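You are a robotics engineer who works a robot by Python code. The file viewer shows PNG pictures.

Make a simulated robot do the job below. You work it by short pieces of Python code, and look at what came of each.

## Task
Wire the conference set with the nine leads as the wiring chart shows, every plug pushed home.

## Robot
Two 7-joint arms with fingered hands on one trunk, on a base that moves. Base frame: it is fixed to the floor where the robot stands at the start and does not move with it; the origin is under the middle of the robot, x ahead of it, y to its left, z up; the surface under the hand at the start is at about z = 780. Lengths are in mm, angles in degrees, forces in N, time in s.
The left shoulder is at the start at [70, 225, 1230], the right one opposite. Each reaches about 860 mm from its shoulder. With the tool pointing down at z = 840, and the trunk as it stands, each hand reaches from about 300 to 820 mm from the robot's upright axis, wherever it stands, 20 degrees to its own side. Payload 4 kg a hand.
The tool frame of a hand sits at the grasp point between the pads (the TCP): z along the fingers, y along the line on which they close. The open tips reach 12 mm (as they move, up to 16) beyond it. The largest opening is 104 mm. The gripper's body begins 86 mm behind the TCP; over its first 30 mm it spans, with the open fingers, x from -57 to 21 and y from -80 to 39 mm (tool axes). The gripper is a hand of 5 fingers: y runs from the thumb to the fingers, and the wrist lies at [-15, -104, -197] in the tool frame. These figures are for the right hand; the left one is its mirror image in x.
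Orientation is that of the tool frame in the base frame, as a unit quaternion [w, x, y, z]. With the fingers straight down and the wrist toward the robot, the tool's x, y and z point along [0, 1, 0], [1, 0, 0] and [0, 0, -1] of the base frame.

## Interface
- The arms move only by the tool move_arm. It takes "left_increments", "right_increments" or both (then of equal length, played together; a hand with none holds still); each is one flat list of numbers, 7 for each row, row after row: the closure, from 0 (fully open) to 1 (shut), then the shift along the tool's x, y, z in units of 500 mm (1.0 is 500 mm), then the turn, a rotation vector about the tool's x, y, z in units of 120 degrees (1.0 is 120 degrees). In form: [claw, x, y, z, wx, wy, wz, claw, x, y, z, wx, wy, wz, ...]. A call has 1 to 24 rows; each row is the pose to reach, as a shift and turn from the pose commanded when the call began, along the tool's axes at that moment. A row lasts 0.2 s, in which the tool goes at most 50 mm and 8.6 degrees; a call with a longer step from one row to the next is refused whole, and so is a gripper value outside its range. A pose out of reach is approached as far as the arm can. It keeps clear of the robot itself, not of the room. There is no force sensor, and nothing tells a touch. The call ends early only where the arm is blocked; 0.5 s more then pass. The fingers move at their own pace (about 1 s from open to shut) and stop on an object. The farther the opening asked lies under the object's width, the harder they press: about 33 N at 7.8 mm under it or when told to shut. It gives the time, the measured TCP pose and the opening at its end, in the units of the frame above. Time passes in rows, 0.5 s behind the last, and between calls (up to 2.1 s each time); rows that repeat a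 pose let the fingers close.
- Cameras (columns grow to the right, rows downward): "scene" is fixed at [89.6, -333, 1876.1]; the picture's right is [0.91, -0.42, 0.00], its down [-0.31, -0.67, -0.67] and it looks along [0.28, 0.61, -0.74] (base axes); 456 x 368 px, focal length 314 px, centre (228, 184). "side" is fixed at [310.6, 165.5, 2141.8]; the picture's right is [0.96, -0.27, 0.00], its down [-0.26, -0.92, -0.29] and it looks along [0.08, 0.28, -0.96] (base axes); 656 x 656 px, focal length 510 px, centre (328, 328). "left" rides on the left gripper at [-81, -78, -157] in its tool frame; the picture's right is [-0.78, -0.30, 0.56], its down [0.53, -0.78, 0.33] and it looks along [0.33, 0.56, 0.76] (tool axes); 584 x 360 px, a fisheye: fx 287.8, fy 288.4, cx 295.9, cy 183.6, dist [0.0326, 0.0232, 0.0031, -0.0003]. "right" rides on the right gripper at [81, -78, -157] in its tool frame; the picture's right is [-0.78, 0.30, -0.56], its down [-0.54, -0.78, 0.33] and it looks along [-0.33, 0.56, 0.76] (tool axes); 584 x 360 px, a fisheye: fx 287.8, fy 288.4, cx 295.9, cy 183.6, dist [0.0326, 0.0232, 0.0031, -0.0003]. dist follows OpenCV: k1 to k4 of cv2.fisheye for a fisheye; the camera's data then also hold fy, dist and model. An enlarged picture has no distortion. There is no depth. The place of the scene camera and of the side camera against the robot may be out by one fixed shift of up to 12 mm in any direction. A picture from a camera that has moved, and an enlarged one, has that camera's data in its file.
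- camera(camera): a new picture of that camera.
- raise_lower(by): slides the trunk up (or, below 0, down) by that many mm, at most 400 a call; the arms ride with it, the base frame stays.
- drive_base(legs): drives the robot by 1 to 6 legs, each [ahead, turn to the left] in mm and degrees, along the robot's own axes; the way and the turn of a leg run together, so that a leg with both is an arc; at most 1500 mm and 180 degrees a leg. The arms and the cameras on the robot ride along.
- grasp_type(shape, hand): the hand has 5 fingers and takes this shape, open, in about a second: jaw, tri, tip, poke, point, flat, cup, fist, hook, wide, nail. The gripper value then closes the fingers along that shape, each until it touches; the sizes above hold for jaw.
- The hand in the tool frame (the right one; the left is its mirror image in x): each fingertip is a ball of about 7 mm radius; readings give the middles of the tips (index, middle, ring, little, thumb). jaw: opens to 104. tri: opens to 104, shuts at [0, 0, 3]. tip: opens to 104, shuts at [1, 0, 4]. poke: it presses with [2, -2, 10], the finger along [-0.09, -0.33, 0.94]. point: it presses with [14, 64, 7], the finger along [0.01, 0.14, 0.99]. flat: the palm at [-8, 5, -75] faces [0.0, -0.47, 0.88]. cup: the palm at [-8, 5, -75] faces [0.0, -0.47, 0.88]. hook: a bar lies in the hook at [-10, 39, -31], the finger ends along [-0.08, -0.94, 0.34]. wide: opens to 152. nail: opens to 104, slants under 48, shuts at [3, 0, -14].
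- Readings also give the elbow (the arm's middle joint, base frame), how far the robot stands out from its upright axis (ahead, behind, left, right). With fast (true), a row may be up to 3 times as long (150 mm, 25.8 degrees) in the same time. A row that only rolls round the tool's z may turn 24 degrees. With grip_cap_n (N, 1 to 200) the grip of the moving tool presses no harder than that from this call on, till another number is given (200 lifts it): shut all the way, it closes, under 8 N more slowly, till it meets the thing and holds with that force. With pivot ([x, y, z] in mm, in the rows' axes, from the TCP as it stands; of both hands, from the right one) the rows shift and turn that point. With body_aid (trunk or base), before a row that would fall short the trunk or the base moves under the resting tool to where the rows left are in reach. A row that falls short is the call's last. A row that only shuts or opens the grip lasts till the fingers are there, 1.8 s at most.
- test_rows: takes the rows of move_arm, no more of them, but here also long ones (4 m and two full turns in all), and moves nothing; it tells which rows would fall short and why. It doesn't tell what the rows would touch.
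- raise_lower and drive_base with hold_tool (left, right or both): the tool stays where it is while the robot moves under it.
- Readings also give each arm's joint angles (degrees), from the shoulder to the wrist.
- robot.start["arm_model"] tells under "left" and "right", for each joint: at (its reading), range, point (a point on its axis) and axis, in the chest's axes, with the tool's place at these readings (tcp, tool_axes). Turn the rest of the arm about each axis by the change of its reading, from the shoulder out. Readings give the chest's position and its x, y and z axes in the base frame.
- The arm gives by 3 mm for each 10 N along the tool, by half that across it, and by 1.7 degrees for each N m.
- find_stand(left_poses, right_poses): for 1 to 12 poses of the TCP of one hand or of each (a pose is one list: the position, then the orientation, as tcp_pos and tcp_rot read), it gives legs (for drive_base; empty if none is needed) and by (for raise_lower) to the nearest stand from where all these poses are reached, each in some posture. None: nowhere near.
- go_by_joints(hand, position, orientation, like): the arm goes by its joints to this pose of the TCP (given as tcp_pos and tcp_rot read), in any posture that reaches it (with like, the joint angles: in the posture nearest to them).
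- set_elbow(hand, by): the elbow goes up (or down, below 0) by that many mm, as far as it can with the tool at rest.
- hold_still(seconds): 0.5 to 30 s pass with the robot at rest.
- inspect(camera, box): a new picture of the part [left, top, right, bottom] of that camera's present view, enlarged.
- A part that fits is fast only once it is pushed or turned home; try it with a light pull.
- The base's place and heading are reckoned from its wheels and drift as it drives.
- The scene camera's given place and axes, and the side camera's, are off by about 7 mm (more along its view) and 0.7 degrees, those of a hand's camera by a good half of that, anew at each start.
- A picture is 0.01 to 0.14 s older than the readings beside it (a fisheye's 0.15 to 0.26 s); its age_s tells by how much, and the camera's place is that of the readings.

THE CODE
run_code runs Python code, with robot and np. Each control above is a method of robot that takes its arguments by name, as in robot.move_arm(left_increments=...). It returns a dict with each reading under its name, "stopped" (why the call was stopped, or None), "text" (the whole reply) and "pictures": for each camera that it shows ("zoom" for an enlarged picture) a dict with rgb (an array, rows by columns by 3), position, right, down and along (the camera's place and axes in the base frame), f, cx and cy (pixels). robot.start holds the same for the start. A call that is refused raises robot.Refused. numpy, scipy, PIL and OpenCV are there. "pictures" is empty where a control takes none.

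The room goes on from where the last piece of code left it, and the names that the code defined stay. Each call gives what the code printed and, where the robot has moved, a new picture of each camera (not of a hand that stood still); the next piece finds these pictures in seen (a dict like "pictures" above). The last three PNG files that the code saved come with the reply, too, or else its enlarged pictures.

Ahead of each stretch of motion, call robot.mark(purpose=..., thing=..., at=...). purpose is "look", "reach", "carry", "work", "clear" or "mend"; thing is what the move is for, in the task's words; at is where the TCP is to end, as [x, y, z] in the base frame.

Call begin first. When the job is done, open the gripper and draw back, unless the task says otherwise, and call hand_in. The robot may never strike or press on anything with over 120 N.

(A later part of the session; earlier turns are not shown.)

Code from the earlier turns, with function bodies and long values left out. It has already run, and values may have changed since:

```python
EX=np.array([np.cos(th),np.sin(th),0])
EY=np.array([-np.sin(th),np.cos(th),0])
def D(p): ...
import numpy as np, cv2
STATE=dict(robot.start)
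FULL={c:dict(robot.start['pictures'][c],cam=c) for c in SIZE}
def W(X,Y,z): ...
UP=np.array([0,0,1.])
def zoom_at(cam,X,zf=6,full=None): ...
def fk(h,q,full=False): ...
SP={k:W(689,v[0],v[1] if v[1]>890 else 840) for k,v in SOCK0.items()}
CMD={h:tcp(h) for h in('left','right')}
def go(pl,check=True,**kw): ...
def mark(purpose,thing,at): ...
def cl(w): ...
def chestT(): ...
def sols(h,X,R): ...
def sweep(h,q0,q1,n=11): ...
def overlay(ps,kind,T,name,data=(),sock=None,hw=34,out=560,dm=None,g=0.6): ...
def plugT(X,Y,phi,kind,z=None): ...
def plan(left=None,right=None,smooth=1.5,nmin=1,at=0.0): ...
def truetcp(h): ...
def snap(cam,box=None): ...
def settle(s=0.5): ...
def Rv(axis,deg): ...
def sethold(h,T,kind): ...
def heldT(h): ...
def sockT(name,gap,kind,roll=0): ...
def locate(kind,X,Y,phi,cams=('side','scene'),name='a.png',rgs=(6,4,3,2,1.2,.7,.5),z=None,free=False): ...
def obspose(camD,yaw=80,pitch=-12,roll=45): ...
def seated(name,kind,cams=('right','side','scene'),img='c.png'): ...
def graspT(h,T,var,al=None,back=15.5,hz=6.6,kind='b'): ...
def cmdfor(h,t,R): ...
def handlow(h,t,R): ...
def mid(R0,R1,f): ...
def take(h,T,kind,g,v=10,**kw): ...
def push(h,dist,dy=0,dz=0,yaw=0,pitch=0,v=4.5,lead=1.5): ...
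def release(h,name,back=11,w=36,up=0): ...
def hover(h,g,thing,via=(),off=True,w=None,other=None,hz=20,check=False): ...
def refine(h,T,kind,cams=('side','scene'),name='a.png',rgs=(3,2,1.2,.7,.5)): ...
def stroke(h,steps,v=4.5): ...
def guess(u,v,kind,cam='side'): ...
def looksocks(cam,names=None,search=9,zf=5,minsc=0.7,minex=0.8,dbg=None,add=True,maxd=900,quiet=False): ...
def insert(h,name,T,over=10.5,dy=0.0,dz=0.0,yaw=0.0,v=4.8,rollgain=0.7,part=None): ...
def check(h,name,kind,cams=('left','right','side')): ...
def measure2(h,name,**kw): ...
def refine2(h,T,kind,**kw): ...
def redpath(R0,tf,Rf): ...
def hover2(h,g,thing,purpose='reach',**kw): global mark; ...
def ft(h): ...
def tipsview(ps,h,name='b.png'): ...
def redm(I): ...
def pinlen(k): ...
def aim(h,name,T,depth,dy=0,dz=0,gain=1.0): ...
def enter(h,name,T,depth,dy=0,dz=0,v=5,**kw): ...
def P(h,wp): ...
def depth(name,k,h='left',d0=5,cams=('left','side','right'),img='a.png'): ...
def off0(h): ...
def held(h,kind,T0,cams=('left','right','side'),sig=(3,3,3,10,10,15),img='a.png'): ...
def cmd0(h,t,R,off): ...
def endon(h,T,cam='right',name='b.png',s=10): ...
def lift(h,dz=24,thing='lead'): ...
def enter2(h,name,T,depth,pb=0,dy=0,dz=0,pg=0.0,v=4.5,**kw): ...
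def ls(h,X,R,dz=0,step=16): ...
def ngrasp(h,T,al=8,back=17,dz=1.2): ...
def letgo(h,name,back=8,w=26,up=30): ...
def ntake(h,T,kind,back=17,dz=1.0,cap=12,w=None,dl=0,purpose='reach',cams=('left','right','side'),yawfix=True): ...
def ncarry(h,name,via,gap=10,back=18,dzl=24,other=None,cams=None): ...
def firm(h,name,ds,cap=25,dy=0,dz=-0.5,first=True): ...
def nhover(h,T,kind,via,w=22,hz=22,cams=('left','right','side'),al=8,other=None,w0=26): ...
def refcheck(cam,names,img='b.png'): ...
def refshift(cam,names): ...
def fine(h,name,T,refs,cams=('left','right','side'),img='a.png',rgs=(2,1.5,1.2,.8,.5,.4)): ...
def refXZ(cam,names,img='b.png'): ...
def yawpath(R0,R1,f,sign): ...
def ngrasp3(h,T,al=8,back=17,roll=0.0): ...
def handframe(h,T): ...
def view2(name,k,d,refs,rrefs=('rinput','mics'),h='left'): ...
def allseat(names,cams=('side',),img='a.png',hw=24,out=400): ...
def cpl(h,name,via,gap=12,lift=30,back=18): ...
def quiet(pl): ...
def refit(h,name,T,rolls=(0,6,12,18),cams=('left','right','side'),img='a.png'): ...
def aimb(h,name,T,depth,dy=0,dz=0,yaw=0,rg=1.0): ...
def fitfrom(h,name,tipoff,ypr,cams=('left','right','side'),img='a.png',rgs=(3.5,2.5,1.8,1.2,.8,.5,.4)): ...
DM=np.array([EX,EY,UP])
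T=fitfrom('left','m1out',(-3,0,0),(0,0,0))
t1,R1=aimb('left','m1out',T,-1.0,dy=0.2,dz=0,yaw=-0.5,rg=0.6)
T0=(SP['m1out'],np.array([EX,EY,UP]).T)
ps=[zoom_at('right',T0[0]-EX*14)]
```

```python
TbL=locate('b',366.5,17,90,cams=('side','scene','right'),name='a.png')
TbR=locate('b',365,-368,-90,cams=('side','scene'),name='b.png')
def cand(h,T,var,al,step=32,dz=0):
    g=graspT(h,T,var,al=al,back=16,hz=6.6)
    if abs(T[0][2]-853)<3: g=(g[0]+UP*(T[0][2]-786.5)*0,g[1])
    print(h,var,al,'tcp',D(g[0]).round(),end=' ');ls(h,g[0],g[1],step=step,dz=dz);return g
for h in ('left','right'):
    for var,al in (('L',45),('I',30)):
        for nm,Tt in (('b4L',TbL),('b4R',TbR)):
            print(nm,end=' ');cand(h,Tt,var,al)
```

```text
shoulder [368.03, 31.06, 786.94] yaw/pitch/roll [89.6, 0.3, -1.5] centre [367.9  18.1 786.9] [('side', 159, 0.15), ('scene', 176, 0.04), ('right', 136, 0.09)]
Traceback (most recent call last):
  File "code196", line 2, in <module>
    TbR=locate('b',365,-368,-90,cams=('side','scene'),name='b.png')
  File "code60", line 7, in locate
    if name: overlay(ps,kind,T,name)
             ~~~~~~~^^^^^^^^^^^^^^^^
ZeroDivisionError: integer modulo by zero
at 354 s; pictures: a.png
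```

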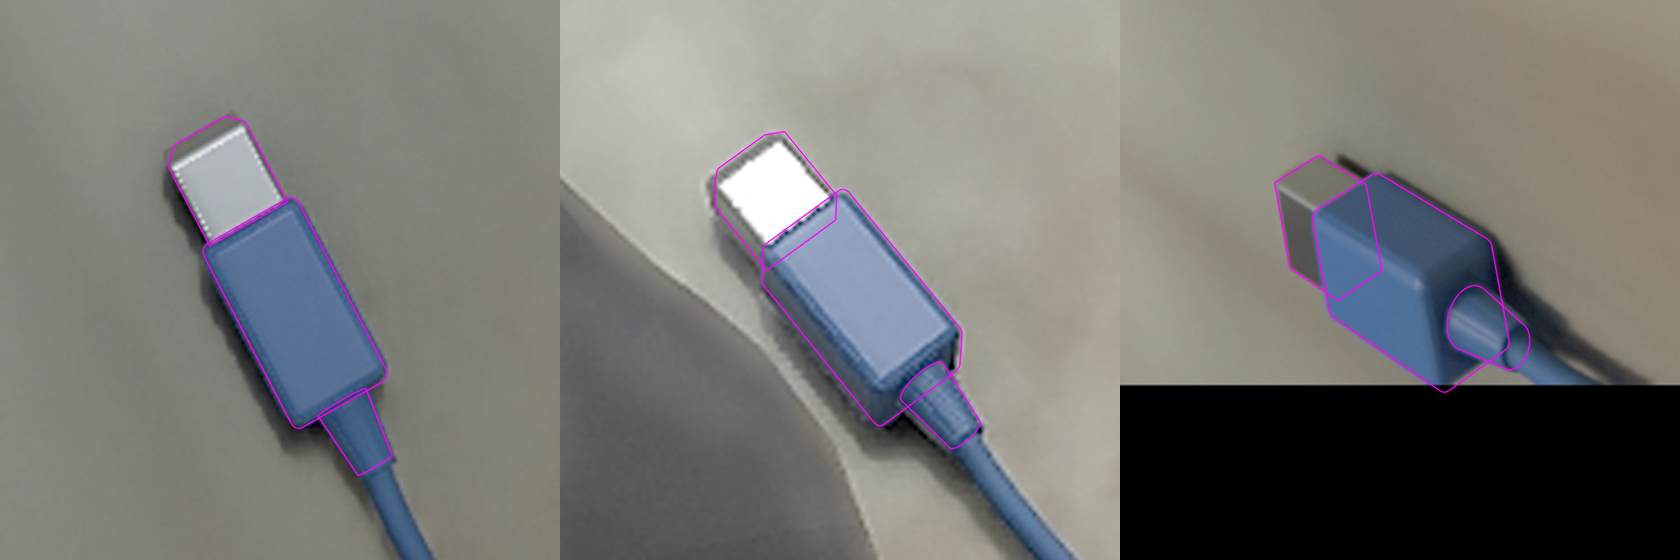

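```python
TbR=plugT(365,-368,-90,'b')
def cand(h,T,var,al,step=32,dz=0):
    g=graspT(h,T,var,al=al,back=16,hz=6.6)
    g=(g[0]+UP*(T[0][2]-786.9)*(abs(g[0][2]-T[0][2])>30),g[1])
    print(h,var,al,'tcp',D(g[0]).round(),end=' ');ls(h,g[0],g[1],step=step,dz=dz);return g
for h in ('left','right'):
    for var,al in (('L',45),('I',30)):
        for nm,Tt in (('b4L',TbL),('b4R',TbR),('m4out',sockT('m4out',0,'b')),('m5in',sockT('m5in',0,'b'))):
            print(nm,end=' ');cand(h,Tt,var,al)
```

```text
b4L left L 45 tcp [368.  13. 790.]    L 458
   -28.0 [ -19   -3  -51   95  106   98 -137] elbow [118 166 975]
   100.0 [  61  -16 -143   95 -119  110  -47] elbow [ 461   18 1127]
   -28.0 [-19  -3 -51  95 -73 -98  42] elbow [118 166 975]
   100.0 [  61  -16 -143   95   60 -110  132] elbow [ 461   18 1127]
b4R left L 45 tcp [ 364. -363.  790.]    L 605
   36.0 [ 35 -14 -70  45 -89  62  31] elbow [ 382   39 1036]
   68.0 [ 47 -13 -97  45 -57  50  26] elbow [ 427   34 1074]
   100.0 [  59  -17 -124   45  -18   42   12] elbow [ 450    9 1121]
   36.0 [  35  -14  -70   45   90  -62 -148] elbow [ 382   39 1036]
   68.0 [  47  -13  -97   45  122  -50 -153] elbow [ 427   34 1074]
   100.0 [  59  -17 -124   45  161  -42 -167] elbow [ 450    9 1121]
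m4out left L 45 tcp [ 648. -219.  857.]    L 504
   4.0 [ 14  -5 -32  83   7 -41 -62] elbow [308 118 975]
   36.0 [ 28   9 -57  83   5 -38 -28] elbow [ 394  178 1006]
   68.0 [ 48  15 -86  83   0 -37   6] elbow [ 476  193 1077]
   100.0 [  69   11 -116   83   -4  -38   42] elbow [ 528  159 1167]
   132.0 [  85   -1 -142   83   -7  -40   76] elbow [ 536   85 1247]
m5in left L 45 tcp [ 648. -303.  857.]    L 555
   4.0 [ 22 -14 -38  67  -1 -36 -51] elbow [ 335   59 1002]
   36.0 [ 35  -3 -63  67   0 -36 -21] elbow [ 409   99 1028]
   68.0 [ 52   0 -90  67   2 -36   9] elbow [ 474  106 1088]
   100.0 [  69   -3 -116   67    3  -35   40] elbow [ 510   76 1163]
   132.0 [  82  -14 -141   67    3  -34   72] elbow [ 505   20 1231]
b4L left I 30 tcp [367.  13. 790.]    L 510
   68.0 [ 44  14 -92  81 -93 100  96] elbow [ 456  193 1056]
   100.0 [  63    8 -121   81  -70   79   93] elbow [ 513  149 1135]
   68.0 [  44   14  -92   81   86 -100  -83] elbow [ 456  193 1056]
   100.0 [  63    8 -121   81  109  -79  -86] elbow [ 513  149 1135]
b4R left I 30 tcp [ 366. -363.  790.]    L 553
   4.0 [  7 -17 -75  68 138  64 -68] elbow [242  54 983]
   36.0 [ 25 -16 -97  68 159  73 -51] elbow [ 327   40 1008]
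   4.0 [  7 -17 -75  68 -41 -64 111] elbow [242  54 983]
   36.0 [ 25 -16 -97  68 -20 -73 128] elbow [ 327   40 1008]
m4out left I 30 tcp [ 647. -218.  856.]    L 662
m5in left I 30 tcp [ 647. -302.  856.]    L 729
b4L right L 45 tcp [367.  13. 790.]    L 523
   4.0 [   9   -3  -37   77 -122  109   16] elbow [ 200 -241  967]
   36.0 [ 24   8 -63  77 -97  89  24] elbow [ 258 -321  993]
   68.0 [ 43  12 -93  77 -71  69  22] elbow [ 332 -358 1053]
   100.0 [  62    6 -121   77  -40   52    9] elbow [ 399 -342 1128]
   4.0 [   9   -3  -37   77   57 -109 -163] elbow [ 200 -241  967]
   36.0 [  24    8  -63   77   82  -89 -155] elbow [ 258 -321  993]
   68.0 [  43   12  -93   77  108  -69 -157] elbow [ 332 -358 1053]
b4R right L 45 tcp [ 366. -363.  790.]    L 375
   4.0 [ -32   15  -20  115  125   53 -160] elbow [ -44 -303 1007]
   36.0 [ -16   37  -46  115  132   75 -141] elbow [  22 -429 1024]
   68.0 [  16   47  -87  115  147   93 -119] elbow [ 140 -499 1063]
   -28.0 [-37 -10  -1 115 -52 -30  -4] elbow [ -38 -161 1017]
   4.0 [-32  15 -20 115 -54 -53  19] elbow [ -44 -303 1007]
   36.0 [-16  37 -46 115 -46 -75  38] elbow [  22 -429 1024]
   68.0 [ 16  47 -87 115 -32 -93  60] elbow [ 140 -499 1063]
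   100.0 [  51   38 -130  115  -12 -104   85] elbow [ 274 -493 1112]
m4out right L 45 tcp [ 648. -218.  857.]    L 497
   -28.0 [  16  -18   19   85 -146   84   42] elbow [ 249 -185  992]
   4.0 [  13    2   -5   85 -127   68   59] elbow [ 216 -290  973]
   36.0 [  20   22  -30   85 -110   49   71] elbow [ 219 -397 1004]
   68.0 [ 37  36 -64  85 -93  27  79] elbow [ 256 -473 1076]
   100.0 [  64   38 -104   85  -41    6   49] elbow [ 317 -496 1167]
   132.0 [  85   27 -140   85   84   19  -54] elbow [ 382 -459 1249]
   -28.0 [  16  -18   19   85   33  -84 -137] elbow [ 249 -185  992]
   4.0 [  13    2   -5   85   52  -68 -120] elbow [ 216 -290  973]
   36.0 [  20   22  -30   85   69  -49 -108] elbow [ 219 -397 1004]
   68.0 [  37   36  -64   85   86  -27 -100] elbow [ 256 -473 1076]
   100.0 [  64   38 -104   85  139   -6 -130] elbow [ 317 -496 1167]
   132.0 [  85   27 -140   85  -95  -19  125] elbow [ 382 -459 1249]
m5in right L 45 tcp [ 648. -302.  857.]    L 516
   -28.0 [  23  -13   31   79 -145   91   36] elbow [ 279 -224  999]
   4.0 [  17    5    5   79 -123   76   51] elbow [ 230 -314  981]
   36.0 [  19   24  -20   79 -102   57   59] elbow [ 212 -413 1010]
   68.0 [ 34  40 -53  79 -77  36  59] elbow [ 231 -490 1079]
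   100.0 [ 60  45 -97  79 -29  18  32] elbow [ 280 -521 1166]
   132.0 [  83   36 -137   79   50   23  -26] elbow [ 346 -498 1244]
   -28.0 [  23  -13   31   79   34  -91 -143] elbow [ 279 -224  999]
   4.0 [  17    5    5   79   56  -76 -128] elbow [ 230 -314  981]
   36.0 [  19   24  -20   79   77  -57 -120] elbow [ 212 -413 1010]
   68.0 [  34   40  -53   79  102  -36 -120] elbow [ 231 -490 1079]
   100.0 [  60   45  -97   79  150  -18 -147] elbow [ 280 -521 1166]
   132.0 [  83   36 -137   79 -129  -23  153] elbow [ 346 -498 1244]
b4L right I 30 tcp [368.  13. 790.]    L 399
   4.0 [  -6   20  -66  110  156   46 -102] elbow [  75 -348  974]
   36.0 [ 20  24 -96 110 154  57 -71] elbow [ 202 -397  999]
   68.0 [  45   15 -124  110  159   68  -43] elbow [ 326 -377 1056]
   -28.0 [-27   5 -41 110 -11 -37  38] elbow [ -15 -245  989]
   4.0 [ -6  20 -66 110 -23 -46  77] elbow [  75 -348  974]
   36.0 [ 20  24 -96 110 -25 -57 108] elbow [ 202 -397  999]
   68.0 [  45   15 -124  110  -20  -68  136] elbow [ 326 -377 1056]
b4R right I 30 tcp [ 364. -363.  790.]    L 493
   100.0 [  60   29 -112   86  -98   98   65] elbow [ 337 -457 1135]
   132.0 [  78   16 -143   86  -75   76   63] elbow [ 407 -407 1208]
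   100.0 [  60   29 -112   86   81  -98 -114] elbow [ 337 -457 1135]
   132.0 [  78   16 -143   86  104  -76 -116] elbow [ 407 -407 1208]
m4out right I 30 tcp [ 647. -219.  856.]    L 521
   4.0 [ 18  -8 -34  78 135  90 -59] elbow [ 253 -224  986]
   36.0 [ 32   4 -59  78 161 100 -41] elbow [ 304 -308 1016]
   100.0 [  70    6 -115   78 -142   93   -1] elbow [ 420 -343 1173]
   132.0 [  86   -5 -141   78 -118   77   11] elbow [ 450 -284 1251]
   4.0 [ 18  -8 -34  78 -44 -90 120] elbow [ 253 -224  986]
   36.0 [  32    4  -59   78  -18 -100  138] elbow [ 304 -308 1016]
   68.0 [  51   10  -87   78   10 -102  159] elbow [ 366 -352 1086]
   132.0 [  86   -5 -141   78   61  -77 -168] elbow [ 450 -284 1251]
m5in right I 30 tcp [ 647. -303.  856.]    L 503
   4.0 [ 16  -3 -24  83 137  83 -68] elbow [ 236 -253  978]
   36.0 [ 28  12 -50  83 161  94 -49] elbow [ 274 -351 1010]
   100.0 [  70   18 -112   83 -148   89   -6] elbow [ 392 -411 1173]
   132.0 [  86    6 -141   83 -127   75    9] elbow [ 437 -355 1256]
   4.0 [ 16  -3 -24  83 -42 -83 111] elbow [ 236 -253  978]
   36.0 [ 28  12 -50  83 -18 -94 130] elbow [ 274 -351 1010]
   68.0 [ 48  21 -80  83   6 -97 152] elbow [ 332 -410 1082]
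at 354 s; pictures: none, as the robot has not moved
```

```python
q0=np.array(STATE['right_joint angles'])
gL=graspT('right',TbL,'L',al=45,back=15,hz=6.6)
Q,ps_,el,L=sols('right',gL[0]+UP*25,gL[1])
k=[i for i in range(len(Q)) if Q[i][5]>0 and abs(ps_[i]-68)<5 and Q[i][1]<100]
q1=Q[k[0]];print(q0,q1)
sweep('right',q0,q1)
print(D(gL[0]),DM@gL[1],handlow('right',*gL))
print(robot.start['text'][-1500:] if 0 else '')
```

```text
[  31.7   32.4  -62.2   72.1  -52.9   44.8 -154.6] [ 42.9  13.8 -88.7  82.7 -75.2  72.3  26.8]
[[557, -141, 869], [595, -173, 843], [583, -311, 986], [509, -353, 922], [243, -451, 1049]]
[[546, -110, 875], [575, -140, 837], [601, -288, 968], [512, -326, 923], [252, -443, 1047]]
[[533, -82, 877], [550, -111, 832], [612, -263, 945], [514, -300, 926], [261, -435, 1046]]
[[520, -56, 876], [523, -85, 828], [613, -237, 920], [514, -273, 929], [270, -427, 1045]]
[[504, -33, 872], [494, -63, 825], [606, -212, 895], [513, -248, 933], [278, -418, 1044]]
[[485, -13, 865], [463, -47, 825], [590, -192, 873], [511, -223, 937], [287, -409, 1044]]
[[464, 2, 855], [433, -34, 826], [568, -177, 857], [507, -199, 941], [295, -401, 1045]]
[[441, 14, 844], [404, -25, 829], [541, -168, 847], [502, -175, 946], [303, -392, 1046]]
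[[416, 19, 833], [376, -20, 834], [513, -164, 846], [496, -153, 951], [311, -383, 1047]]
[[391, 19, 823], [351, -16, 839], [485, -163, 854], [489, -131, 956], [319, -374, 1049]]
[[367, 14, 815], [329, -15, 845], [459, -163, 871], [481, -111, 961], [327, -365, 1051]]
[367.4  14.5 790.3] [[-0.  -1.  -0. ]
 [-0.7 -0.   0.7]
 [-0.7  0.  -0.7]] {'cam': [459, -163, 846], 'wrist': [480, -110, 936], 'idxPIP': [331, -12, 810], 'littleDIP': [369, 15, 848]}
at 354 s; pictures: none, as the robot has not moved
```

```python
release('left','m1out',back=11,w=32)
def jpath(h,q0,q1,g1,n=10,bump=0):
    c,A=chestT();out=[]
    for s in np.linspace(0,1,n+1):
        x,r,_,_=fk(h,np.array(q0)*(1-s)+np.array(q1)*s,True);out.append((c+A@x,A@r))
    t0,R0=CMD[h];d0=t0-out[0][0];d1=g1[0]-out[-1][0];Q0=R0@out[0][1].T;Q1=g1[1]@out[-1][1].T
    res=[]
    for s,(x,r) in list(zip(np.linspace(0,1,n+1),out))[1:]:
        res.append((x+d0*(1-s)+d1*s+UP*bump*np.sin(np.pi*s)**0.8*(s<1),mid(Q0,Q1,s)@r))
    return res
gh=cmdfor('right',gL[0]+UP*22,gL[1])
wr=jpath('right',q0,q1,gh,n=10,bump=42)
wr=[(a,b,cl(32)) for a,b in wr[:-1]]+[(*gh,cl(32),14)]
t0,R0=CMD['left'];Rl=Rv(UP,-12)@R0
wl=[(t0-EX*12+UP*45,R0,None),(W(632,110,918),mid(R0,Rl,.5)),(W(632,15,908),Rl)]
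pl=plan(left=wl,right=wr);print(len(pl['right'][0]),quiet(pl))
```

```text
left tcp [662.4 199.9 859.7] off cmd [-2.42, 0.06, 2.76] 0.18 deg w 32.0 q [8, 70, -46, 100, -31, 6, 36] elb [ 320  471 1167] chest z 1287.9 t 355.4
23 (True, '')
at 355 s; pictures: scene, left, side
```

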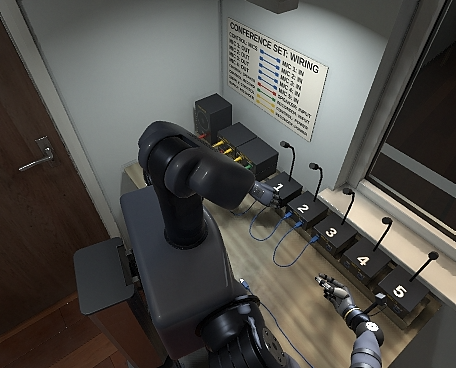

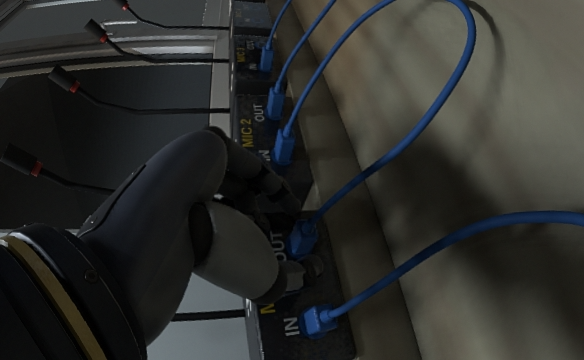

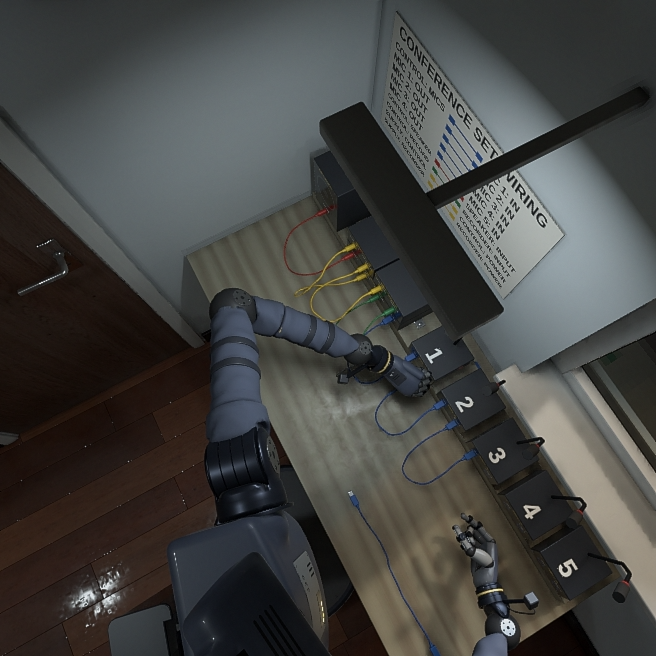

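```python
mark('reach','blue lead',gh[0])
go(pl);settle()
for c in ('left','right','side','scene'): FULL[c]=snap(c)
allseat(['m1in','m1out','m2in'],img='b.png')
TbL=held('right','b',TbL,sig=(3,3,0.7,2,2,15),cams=('right','side','scene'))
```

```text
left tcp [628.   13.7 909.1] off cmd [-4.03, -1.34, 1.1] 0.38 deg w 32.0 q [61, 60, -102, 114, -12, -15, 27] elb [ 440  412 1197] chest z 1290.1 t 360.5
right tcp [366.8  14.4 812.5] off cmd [0.37, 0.84, 1.23] 0.28 deg w 30.7 q [65, 8, -121, 83, -42, 51, 12] elb [ 405 -350 1141] chest z 1290.1 t 360.5
m1in [0.3 0.6 0. ] [-0.   0.1  1.4] [('side', 79, 0.06)]
m1out [0.5 0.1 0. ] [ 0.5 -0.   0.3] [('side', 79, 0.03)]
m2in [0.5 0.1 0. ] [ 0.1 -0.1 -2.5] [('side', 79, 0.04)]
shoulder [367.73, 29.39, 786.69] yaw/pitch/roll [90.7, -0.2, 0.6] [0.3 0.2 0.4 0.8 0.4 0.4] [('right', 129, 0.1), ('side', 74, 0.16)]
tips in plug [[-12.3, 26.5, 23.9], [-11.6, -21.9, 23.4]]
at 361 s; pictures: scene, right, left, side, b.png, a.png
```

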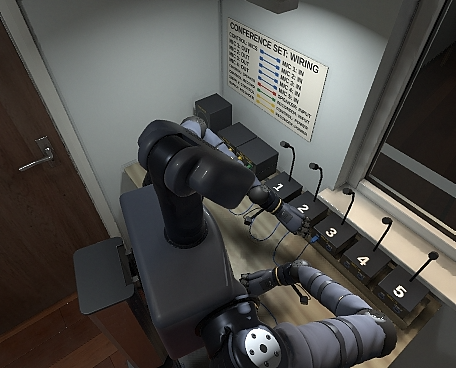

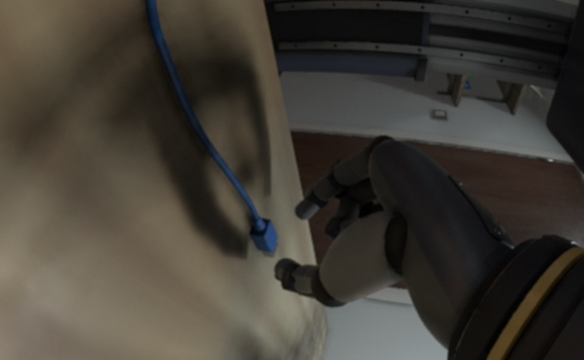

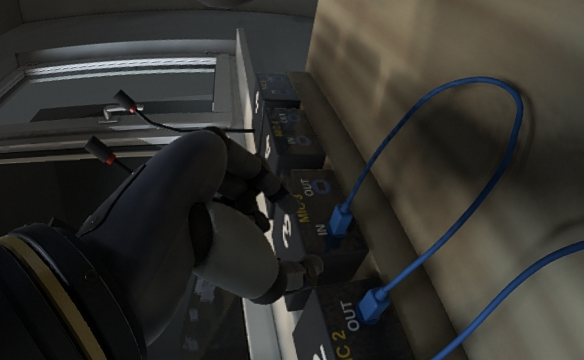

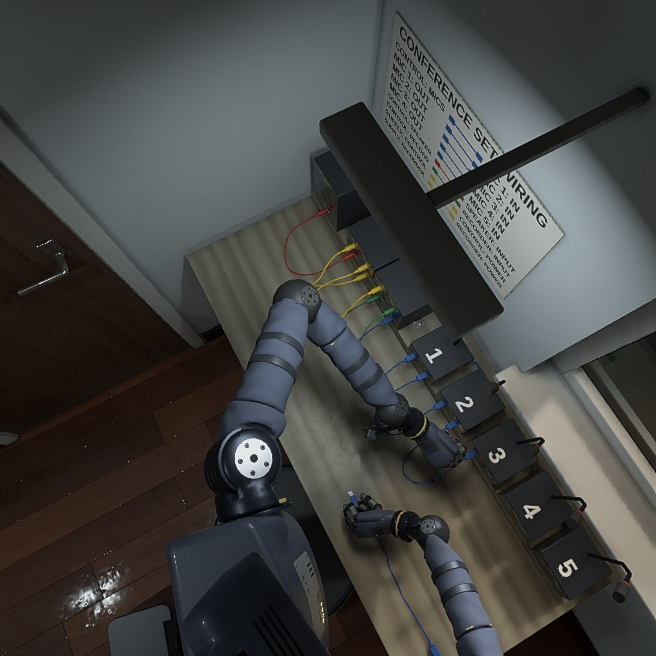

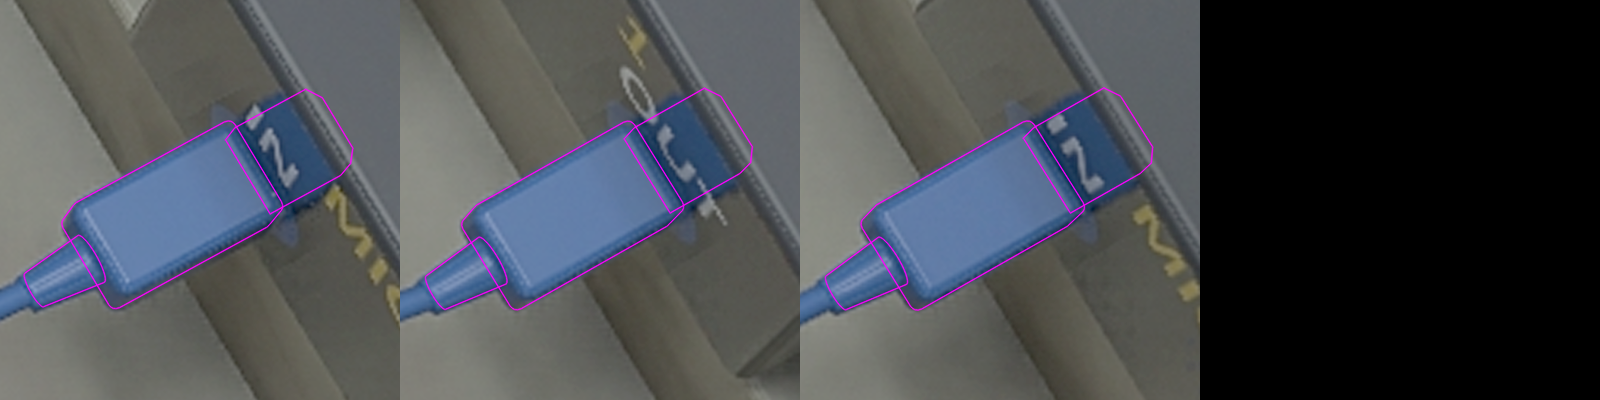

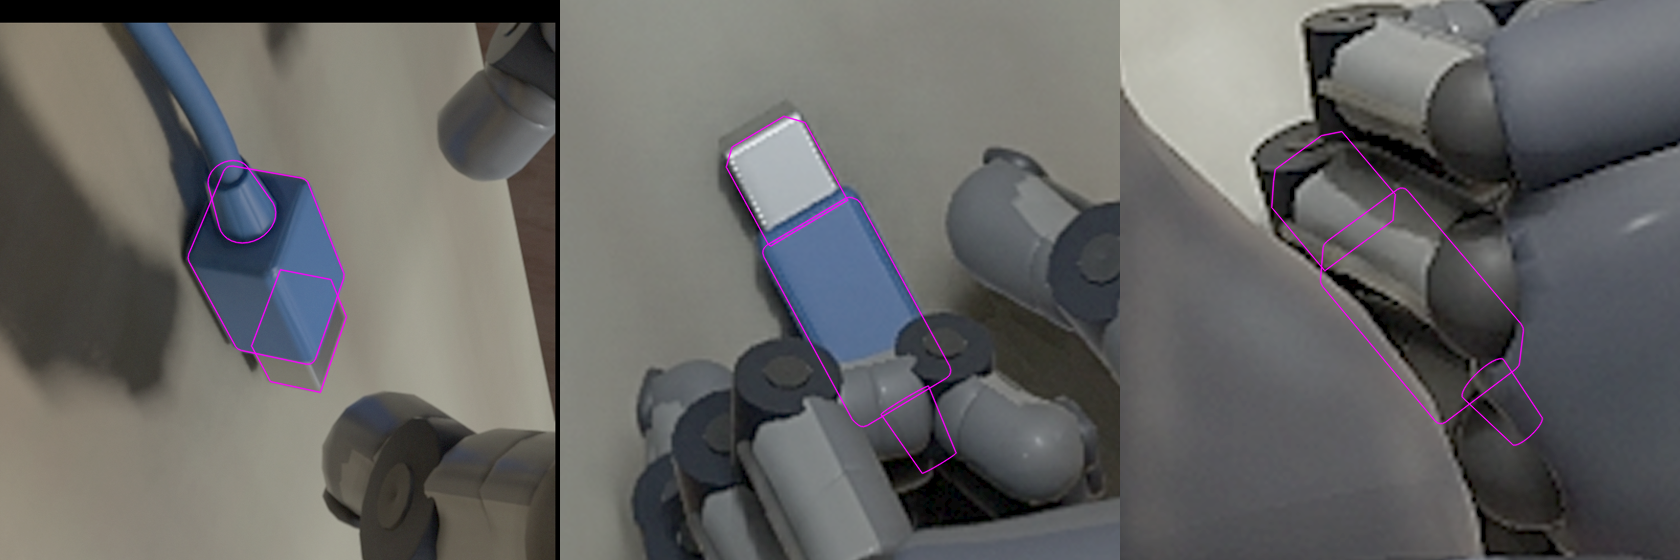

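```python
TbL=(TbL[0]+EY*0.9,Rv(UP,-0.6)@TbL[1])
g=graspT('right',TbL,'L',al=45,back=15.5,hz=6.6)
t,R=truetcp('right');print(D(g[0]-t))
mark('reach','blue lead',g[0])
take('right',TbL,'b',g,grip_cap_n=16);settle();print(ft('right'))
Th=held('right','b',heldT('right'),sig=(2,2,0.7,3,3,8),cams=('right','side','left'));sethold('right',Th,'b')
```

```text
[  1.5  -1.5 -22.3]
right tcp [367.4  12.3 790.3] off cmd [-0.62, 0.23, 1.38] 0.24 deg w 5.5 q [62, 7, -121, 78, -43, 53, 9] elb [ 400 -343 1125] chest z 1290.1 t 363.1
tips in plug [[-15.4, 11.7, 0.0], [-14.6, -13.2, 1.7]]
(array([1.4, 9.1, 4.8]), array([ -3.4, -13.9,   2.9]), 23.6, 5.6)
shoulder [367.22, 31.56, 786.09] yaw/pitch/roll [95.3, 0.5, -4.9] [0.3 0.2 0.4 1.1 0.7 0.8] [('right', 50, 0.08), ('side', 84, 0.22)]
tips in plug [[-15.7, 11.7, 1.6], [-14.9, -11.8, 3.5]]
at 364 s; pictures: scene, right, side, a.png
```

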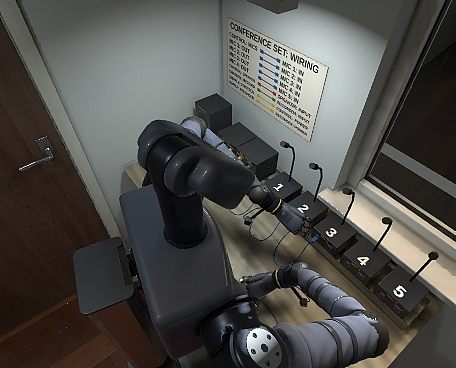

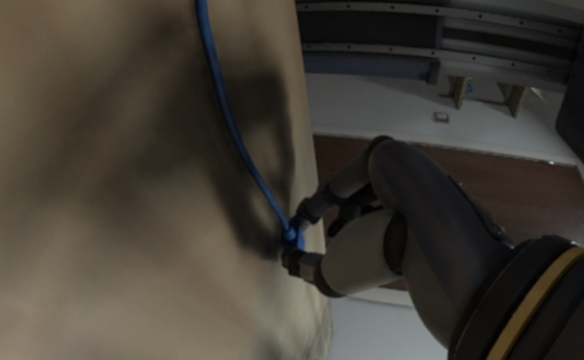

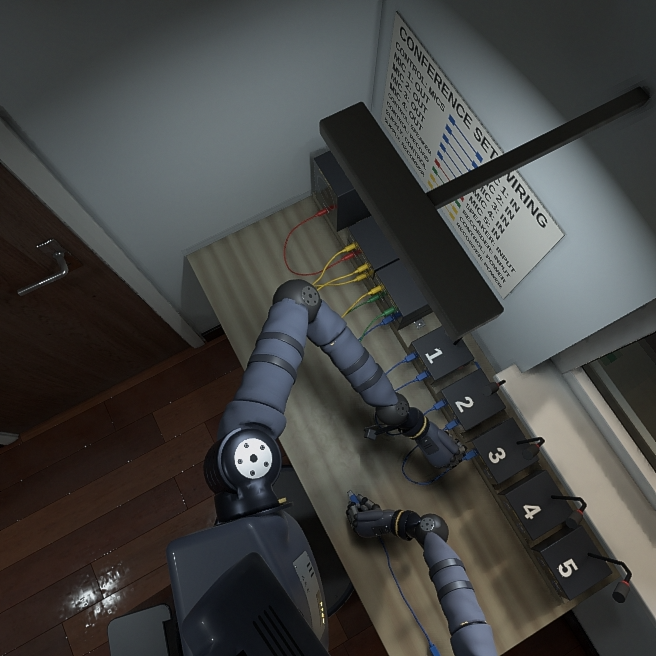

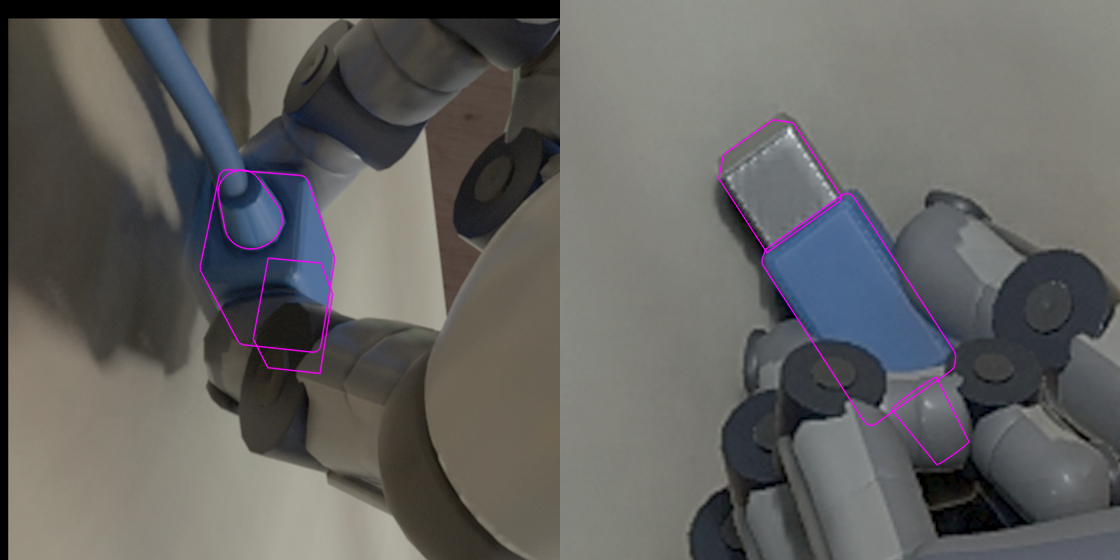

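```python
Th=(Th[0],Rv(Th[1][:,0],-3)@Th[1]);sethold('right',Th,'b')
wp=cpl('right','m4out',[((465,-22,845),.3),((570,-112,866),.65)],gap=9)
pl=plan(right=wp);print(len(pl['right'][0]),quiet(pl))
mark('carry','blue lead',wp[-1][0])
go(pl);print(ft('right'))
T=measure2('right','m4out')[0]
```

```text
17 (True, '')
right tcp [ 639.2 -216.8  858. ] off cmd [-0.37, 0.2, 1.53] 0.17 deg w 5.1 q [56, 41, -96, 87, -20, 6, 29] elb [ 291 -502 1140] chest z 1290.1 t 367.5
(array([1.1, 9.4, 4.6]), array([ -1. , -14.9,   2.7]), 24.5, 5.1)
left 2 [0.73, -0.56, 0.17, 0.03, 0.09, 0.01] | right 1 [-0.13, 0.68, 0.13, -0.07, -0.01, 0.0] | 
tip off socket (X,Y,z) [-8.9, -0.27, -0.5]  yaw/pitch/roll [0.9, 0.7, 3.6] sd [0.3, 0.4, 0.7, 0.9, 0.4, 1.0] [('left', 109, 0.08), ('right', 42, 0.16), ('side', 34, 0.21)] [[1.4, 1.1, -0.1], [-0.6, 0.1, 0.1], [-0.0, -0.0, 0.0]]
moved in hand [-2.0, 0.3, -0.4] [3.5, -0.7, 0.7] tips in plug [[-13.5, 11.8, 2.5], [-15.3, -12.7, 1.8]]
at 368 s; pictures: scene, right, side, a.png
```

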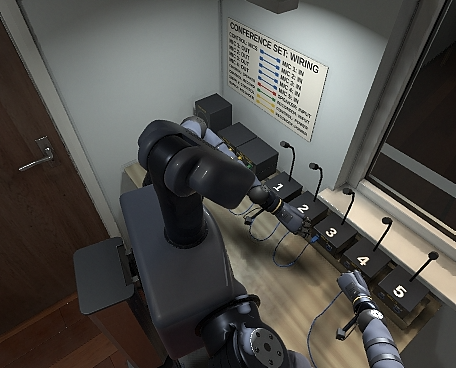

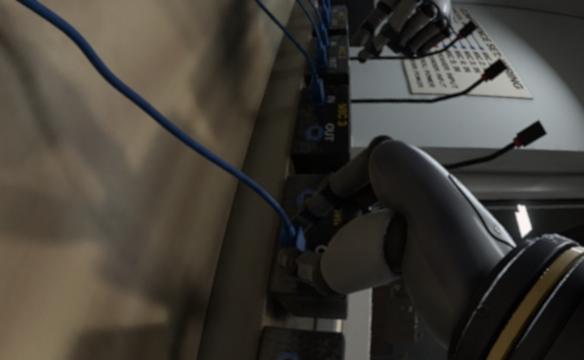

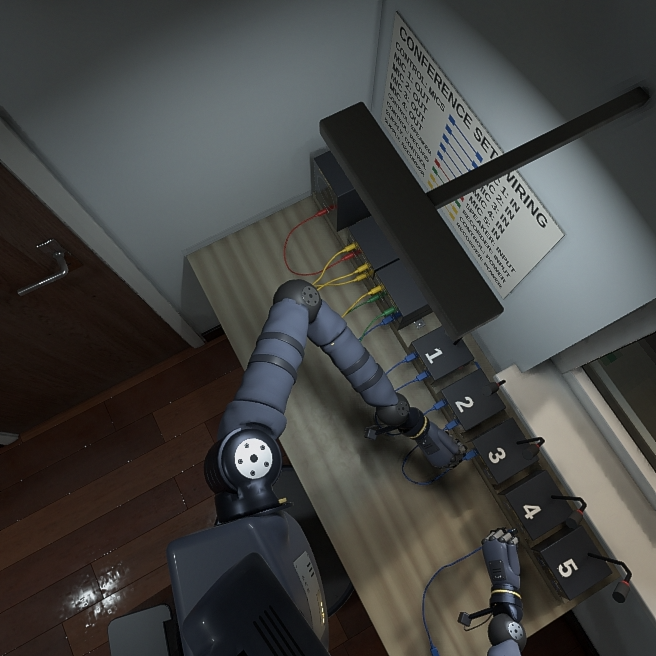

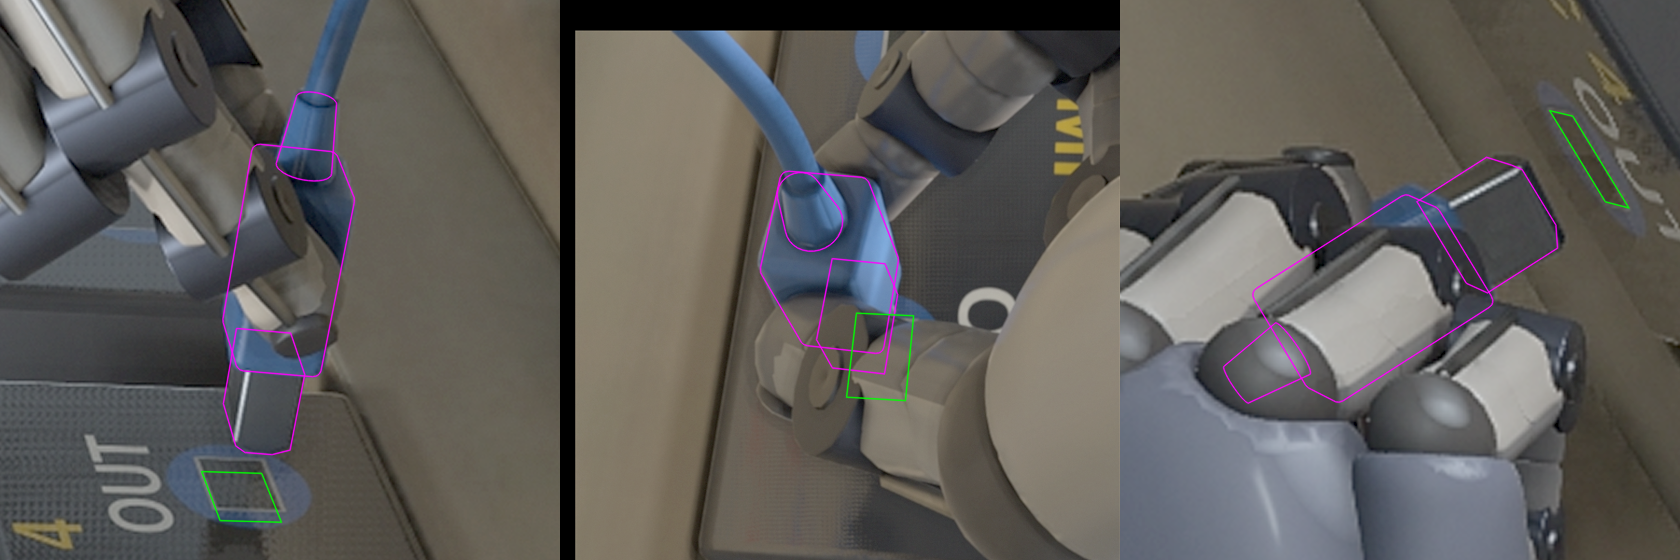

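```python
T=(T[0]+EX*1.0+EY*0.2,T[1])
t1,R1=aimb('right','m4out',T,-3.0,dy=0,dz=0,yaw=0.3,rg=0.5)
mark('work','blue lead',t1+EX*27)
go(P('right',[(t1,R1,1.0),(t1+EX*3.5,R1,1.0),(t1+EX*7,R1,1.0),(t1+EX*10,R1,1.0)]))
print(ft('right'))
Tp=depth('m4out','b',h='right',d0=7.5)
```

```text
right tcp [ 651.3 -215.3  858. ] off cmd [-3.32, 1.16, 0.69] 0.28 deg w 6.8 q [60, 39, -100, 86, -19, 4, 31] elb [ 306 -499 1151] chest z 1291.2 t 369.5
(array([1.1, 9.4, 4.6]), array([  1. , -15.4,   2.9]), 24.9, 6.8)
shoulder off [-9.7  0.6 -0.7] [-1.   2.9  3.8] sd 0.412662863416429 [('left', 87, 0.09), ('right', 46, 0.13)]
tips [array([-13.6,  11.2,   2.6]), array([-16. , -13.5,   2. ])]
at 369 s; pictures: scene, right, side, a.png
```

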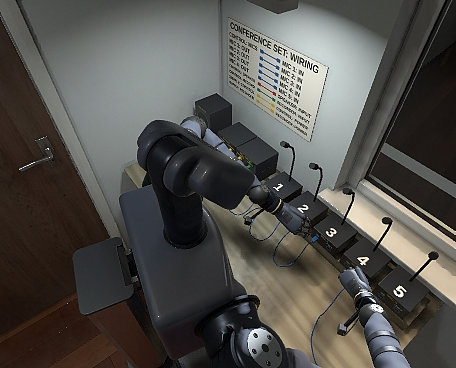

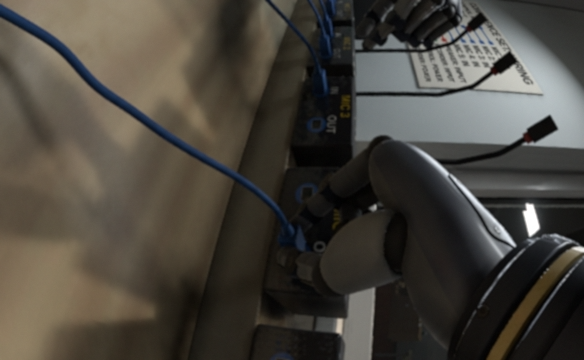

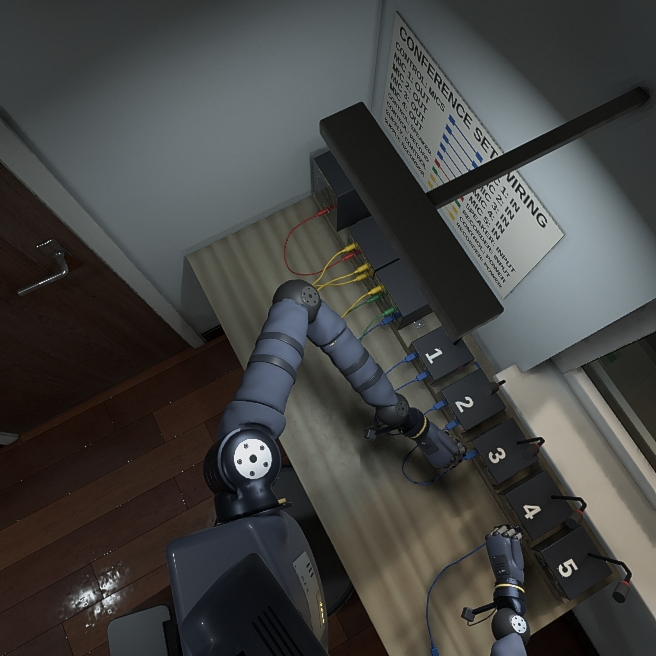

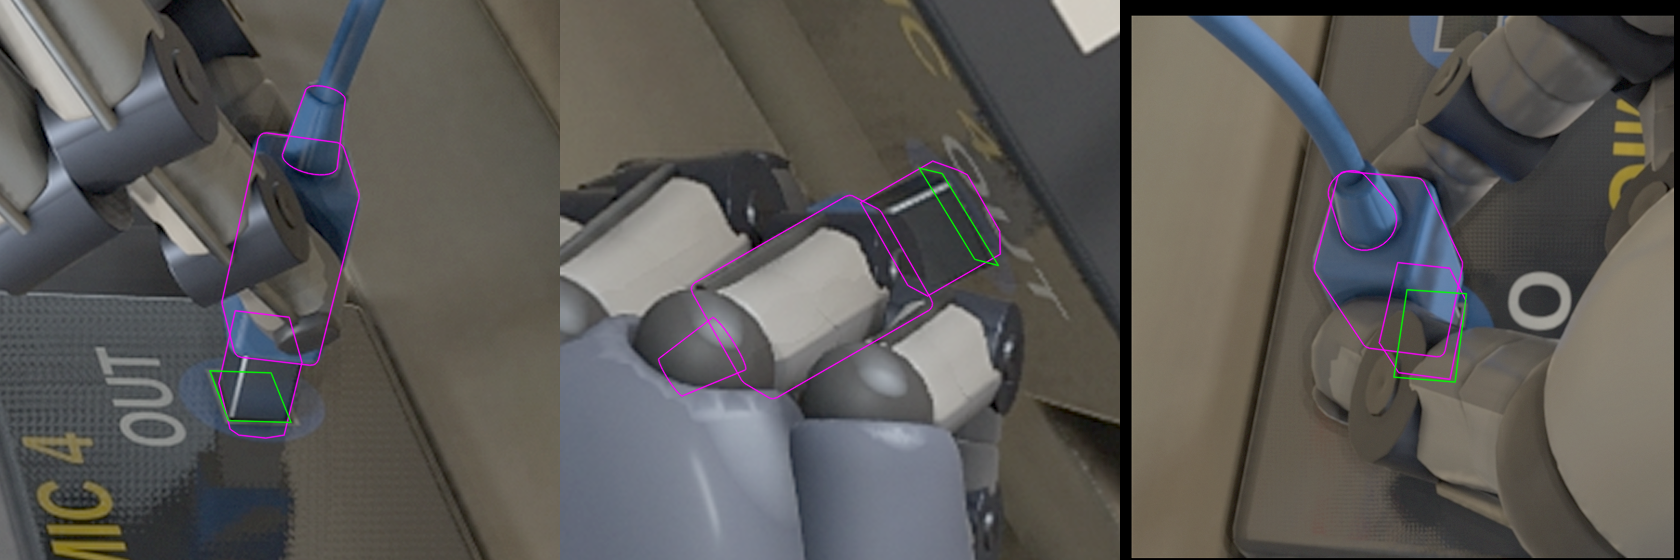

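```python
firm('right','m4out',[4,8.5,13,17.5],cap=200,dy=-0.4,dz=0.2)
Tp=depth('m4out','b',h='right',d0=1)
```

```text
right tcp [ 661.8 -216.3  857.7] off cmd [-10.27, 0.61, 0.19] 0.47 deg w 4.8 q [61, 37, -101, 82, -18, 6, 32] elb [ 318 -490 1153] chest z 1291.6 t 371.0
(array([1.5, 9.2, 4.9]), array([ -0.2, -13.6,   2.6]), 23.0, 4.8)
shoulder off [-1.6  0.2 -0.3] [0.5 0.4 1.3] sd 0.4234212541596835 [('left', 44, 0.07), ('right', 43, 0.04)]
tips [array([-11.2,  10.8,   1.2]), array([-13.1, -12.1,   1.3])]
at 371 s; pictures: scene, right, side, a.png
```

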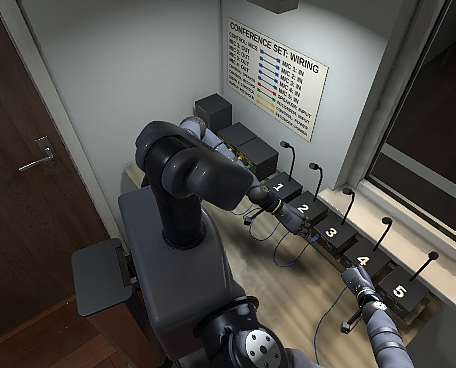

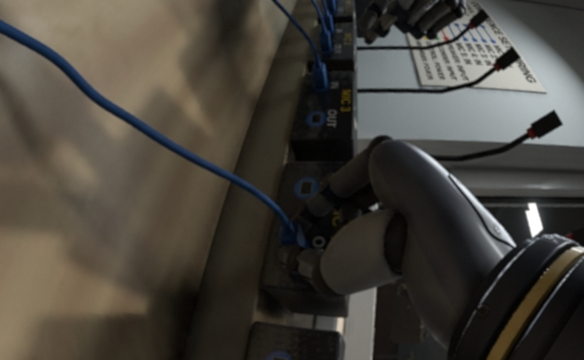

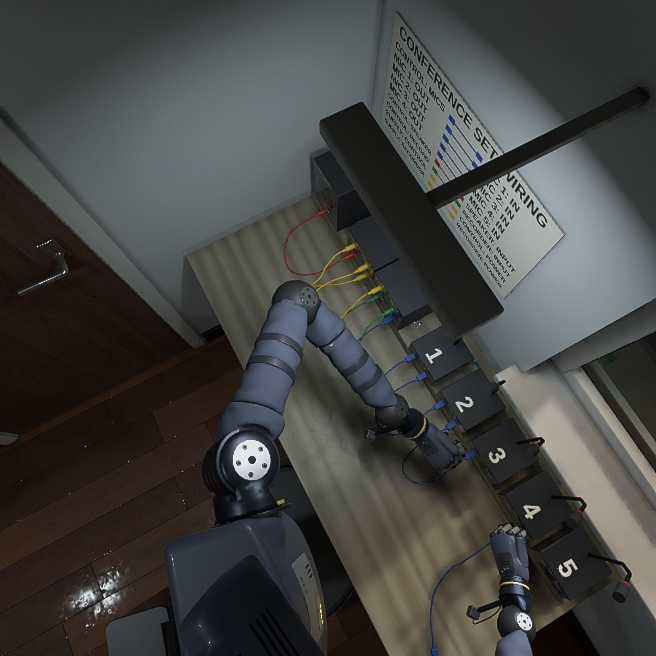

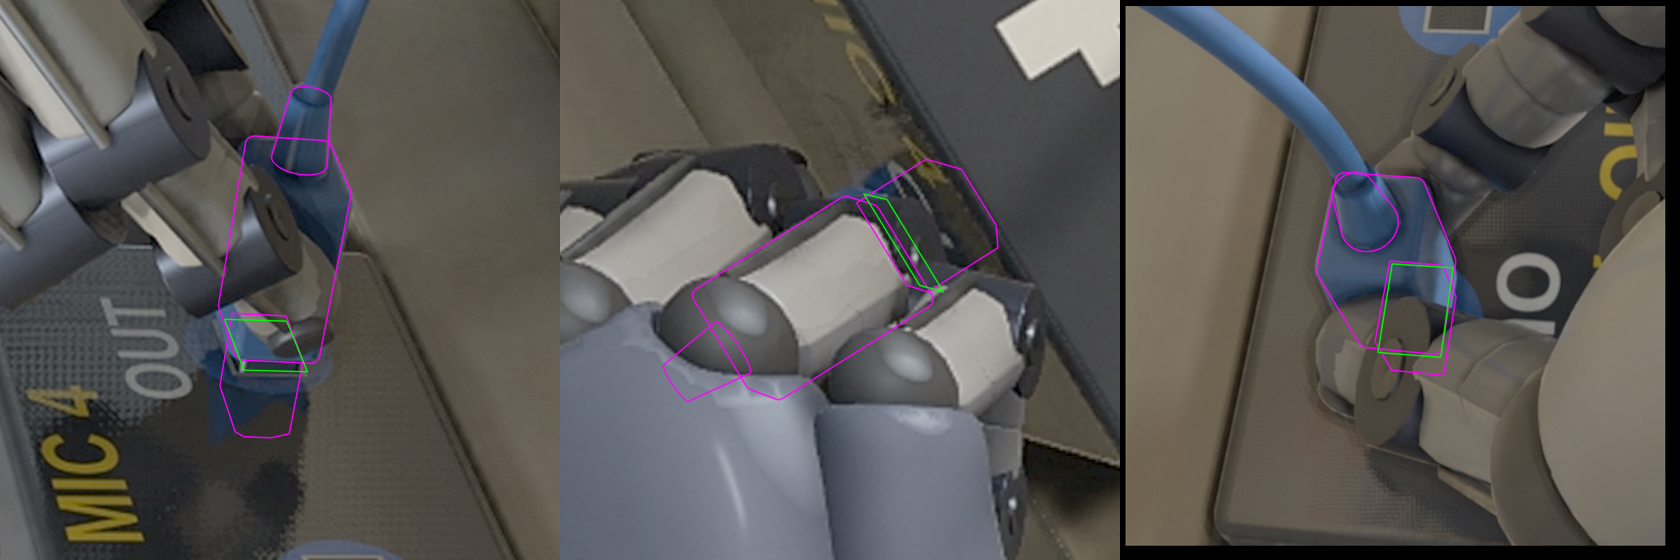

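```python
firm('right','m4out',[2,4],cap=200,dy=0,dz=0,first=False)
Tp=depth('m4out','b',h='right',d0=0.5)
```

```text
right tcp [ 663.4 -216.2  858.1] off cmd [-12.72, 0.67, 0.59] 0.47 deg w 4.7 q [61, 37, -101, 82, -18, 6, 32] elb [ 320 -491 1157] chest z 1288.8 t 371.7
(array([2.1, 9. , 3.7]), array([ -0.2, -13.6,   2.6]), 22.7, 4.7)
shoulder off [ 0.6 -0.1 -0.3] [-0.7  0.3  2.1] sd 0.43056673639330634 [('left', 42, 0.06), ('right', 39, 0.07)]
tips [array([-13.3,  10.7,   1.8]), array([-13.5, -12.1,   1.8])]
at 372 s; pictures: scene, side, a.png
```

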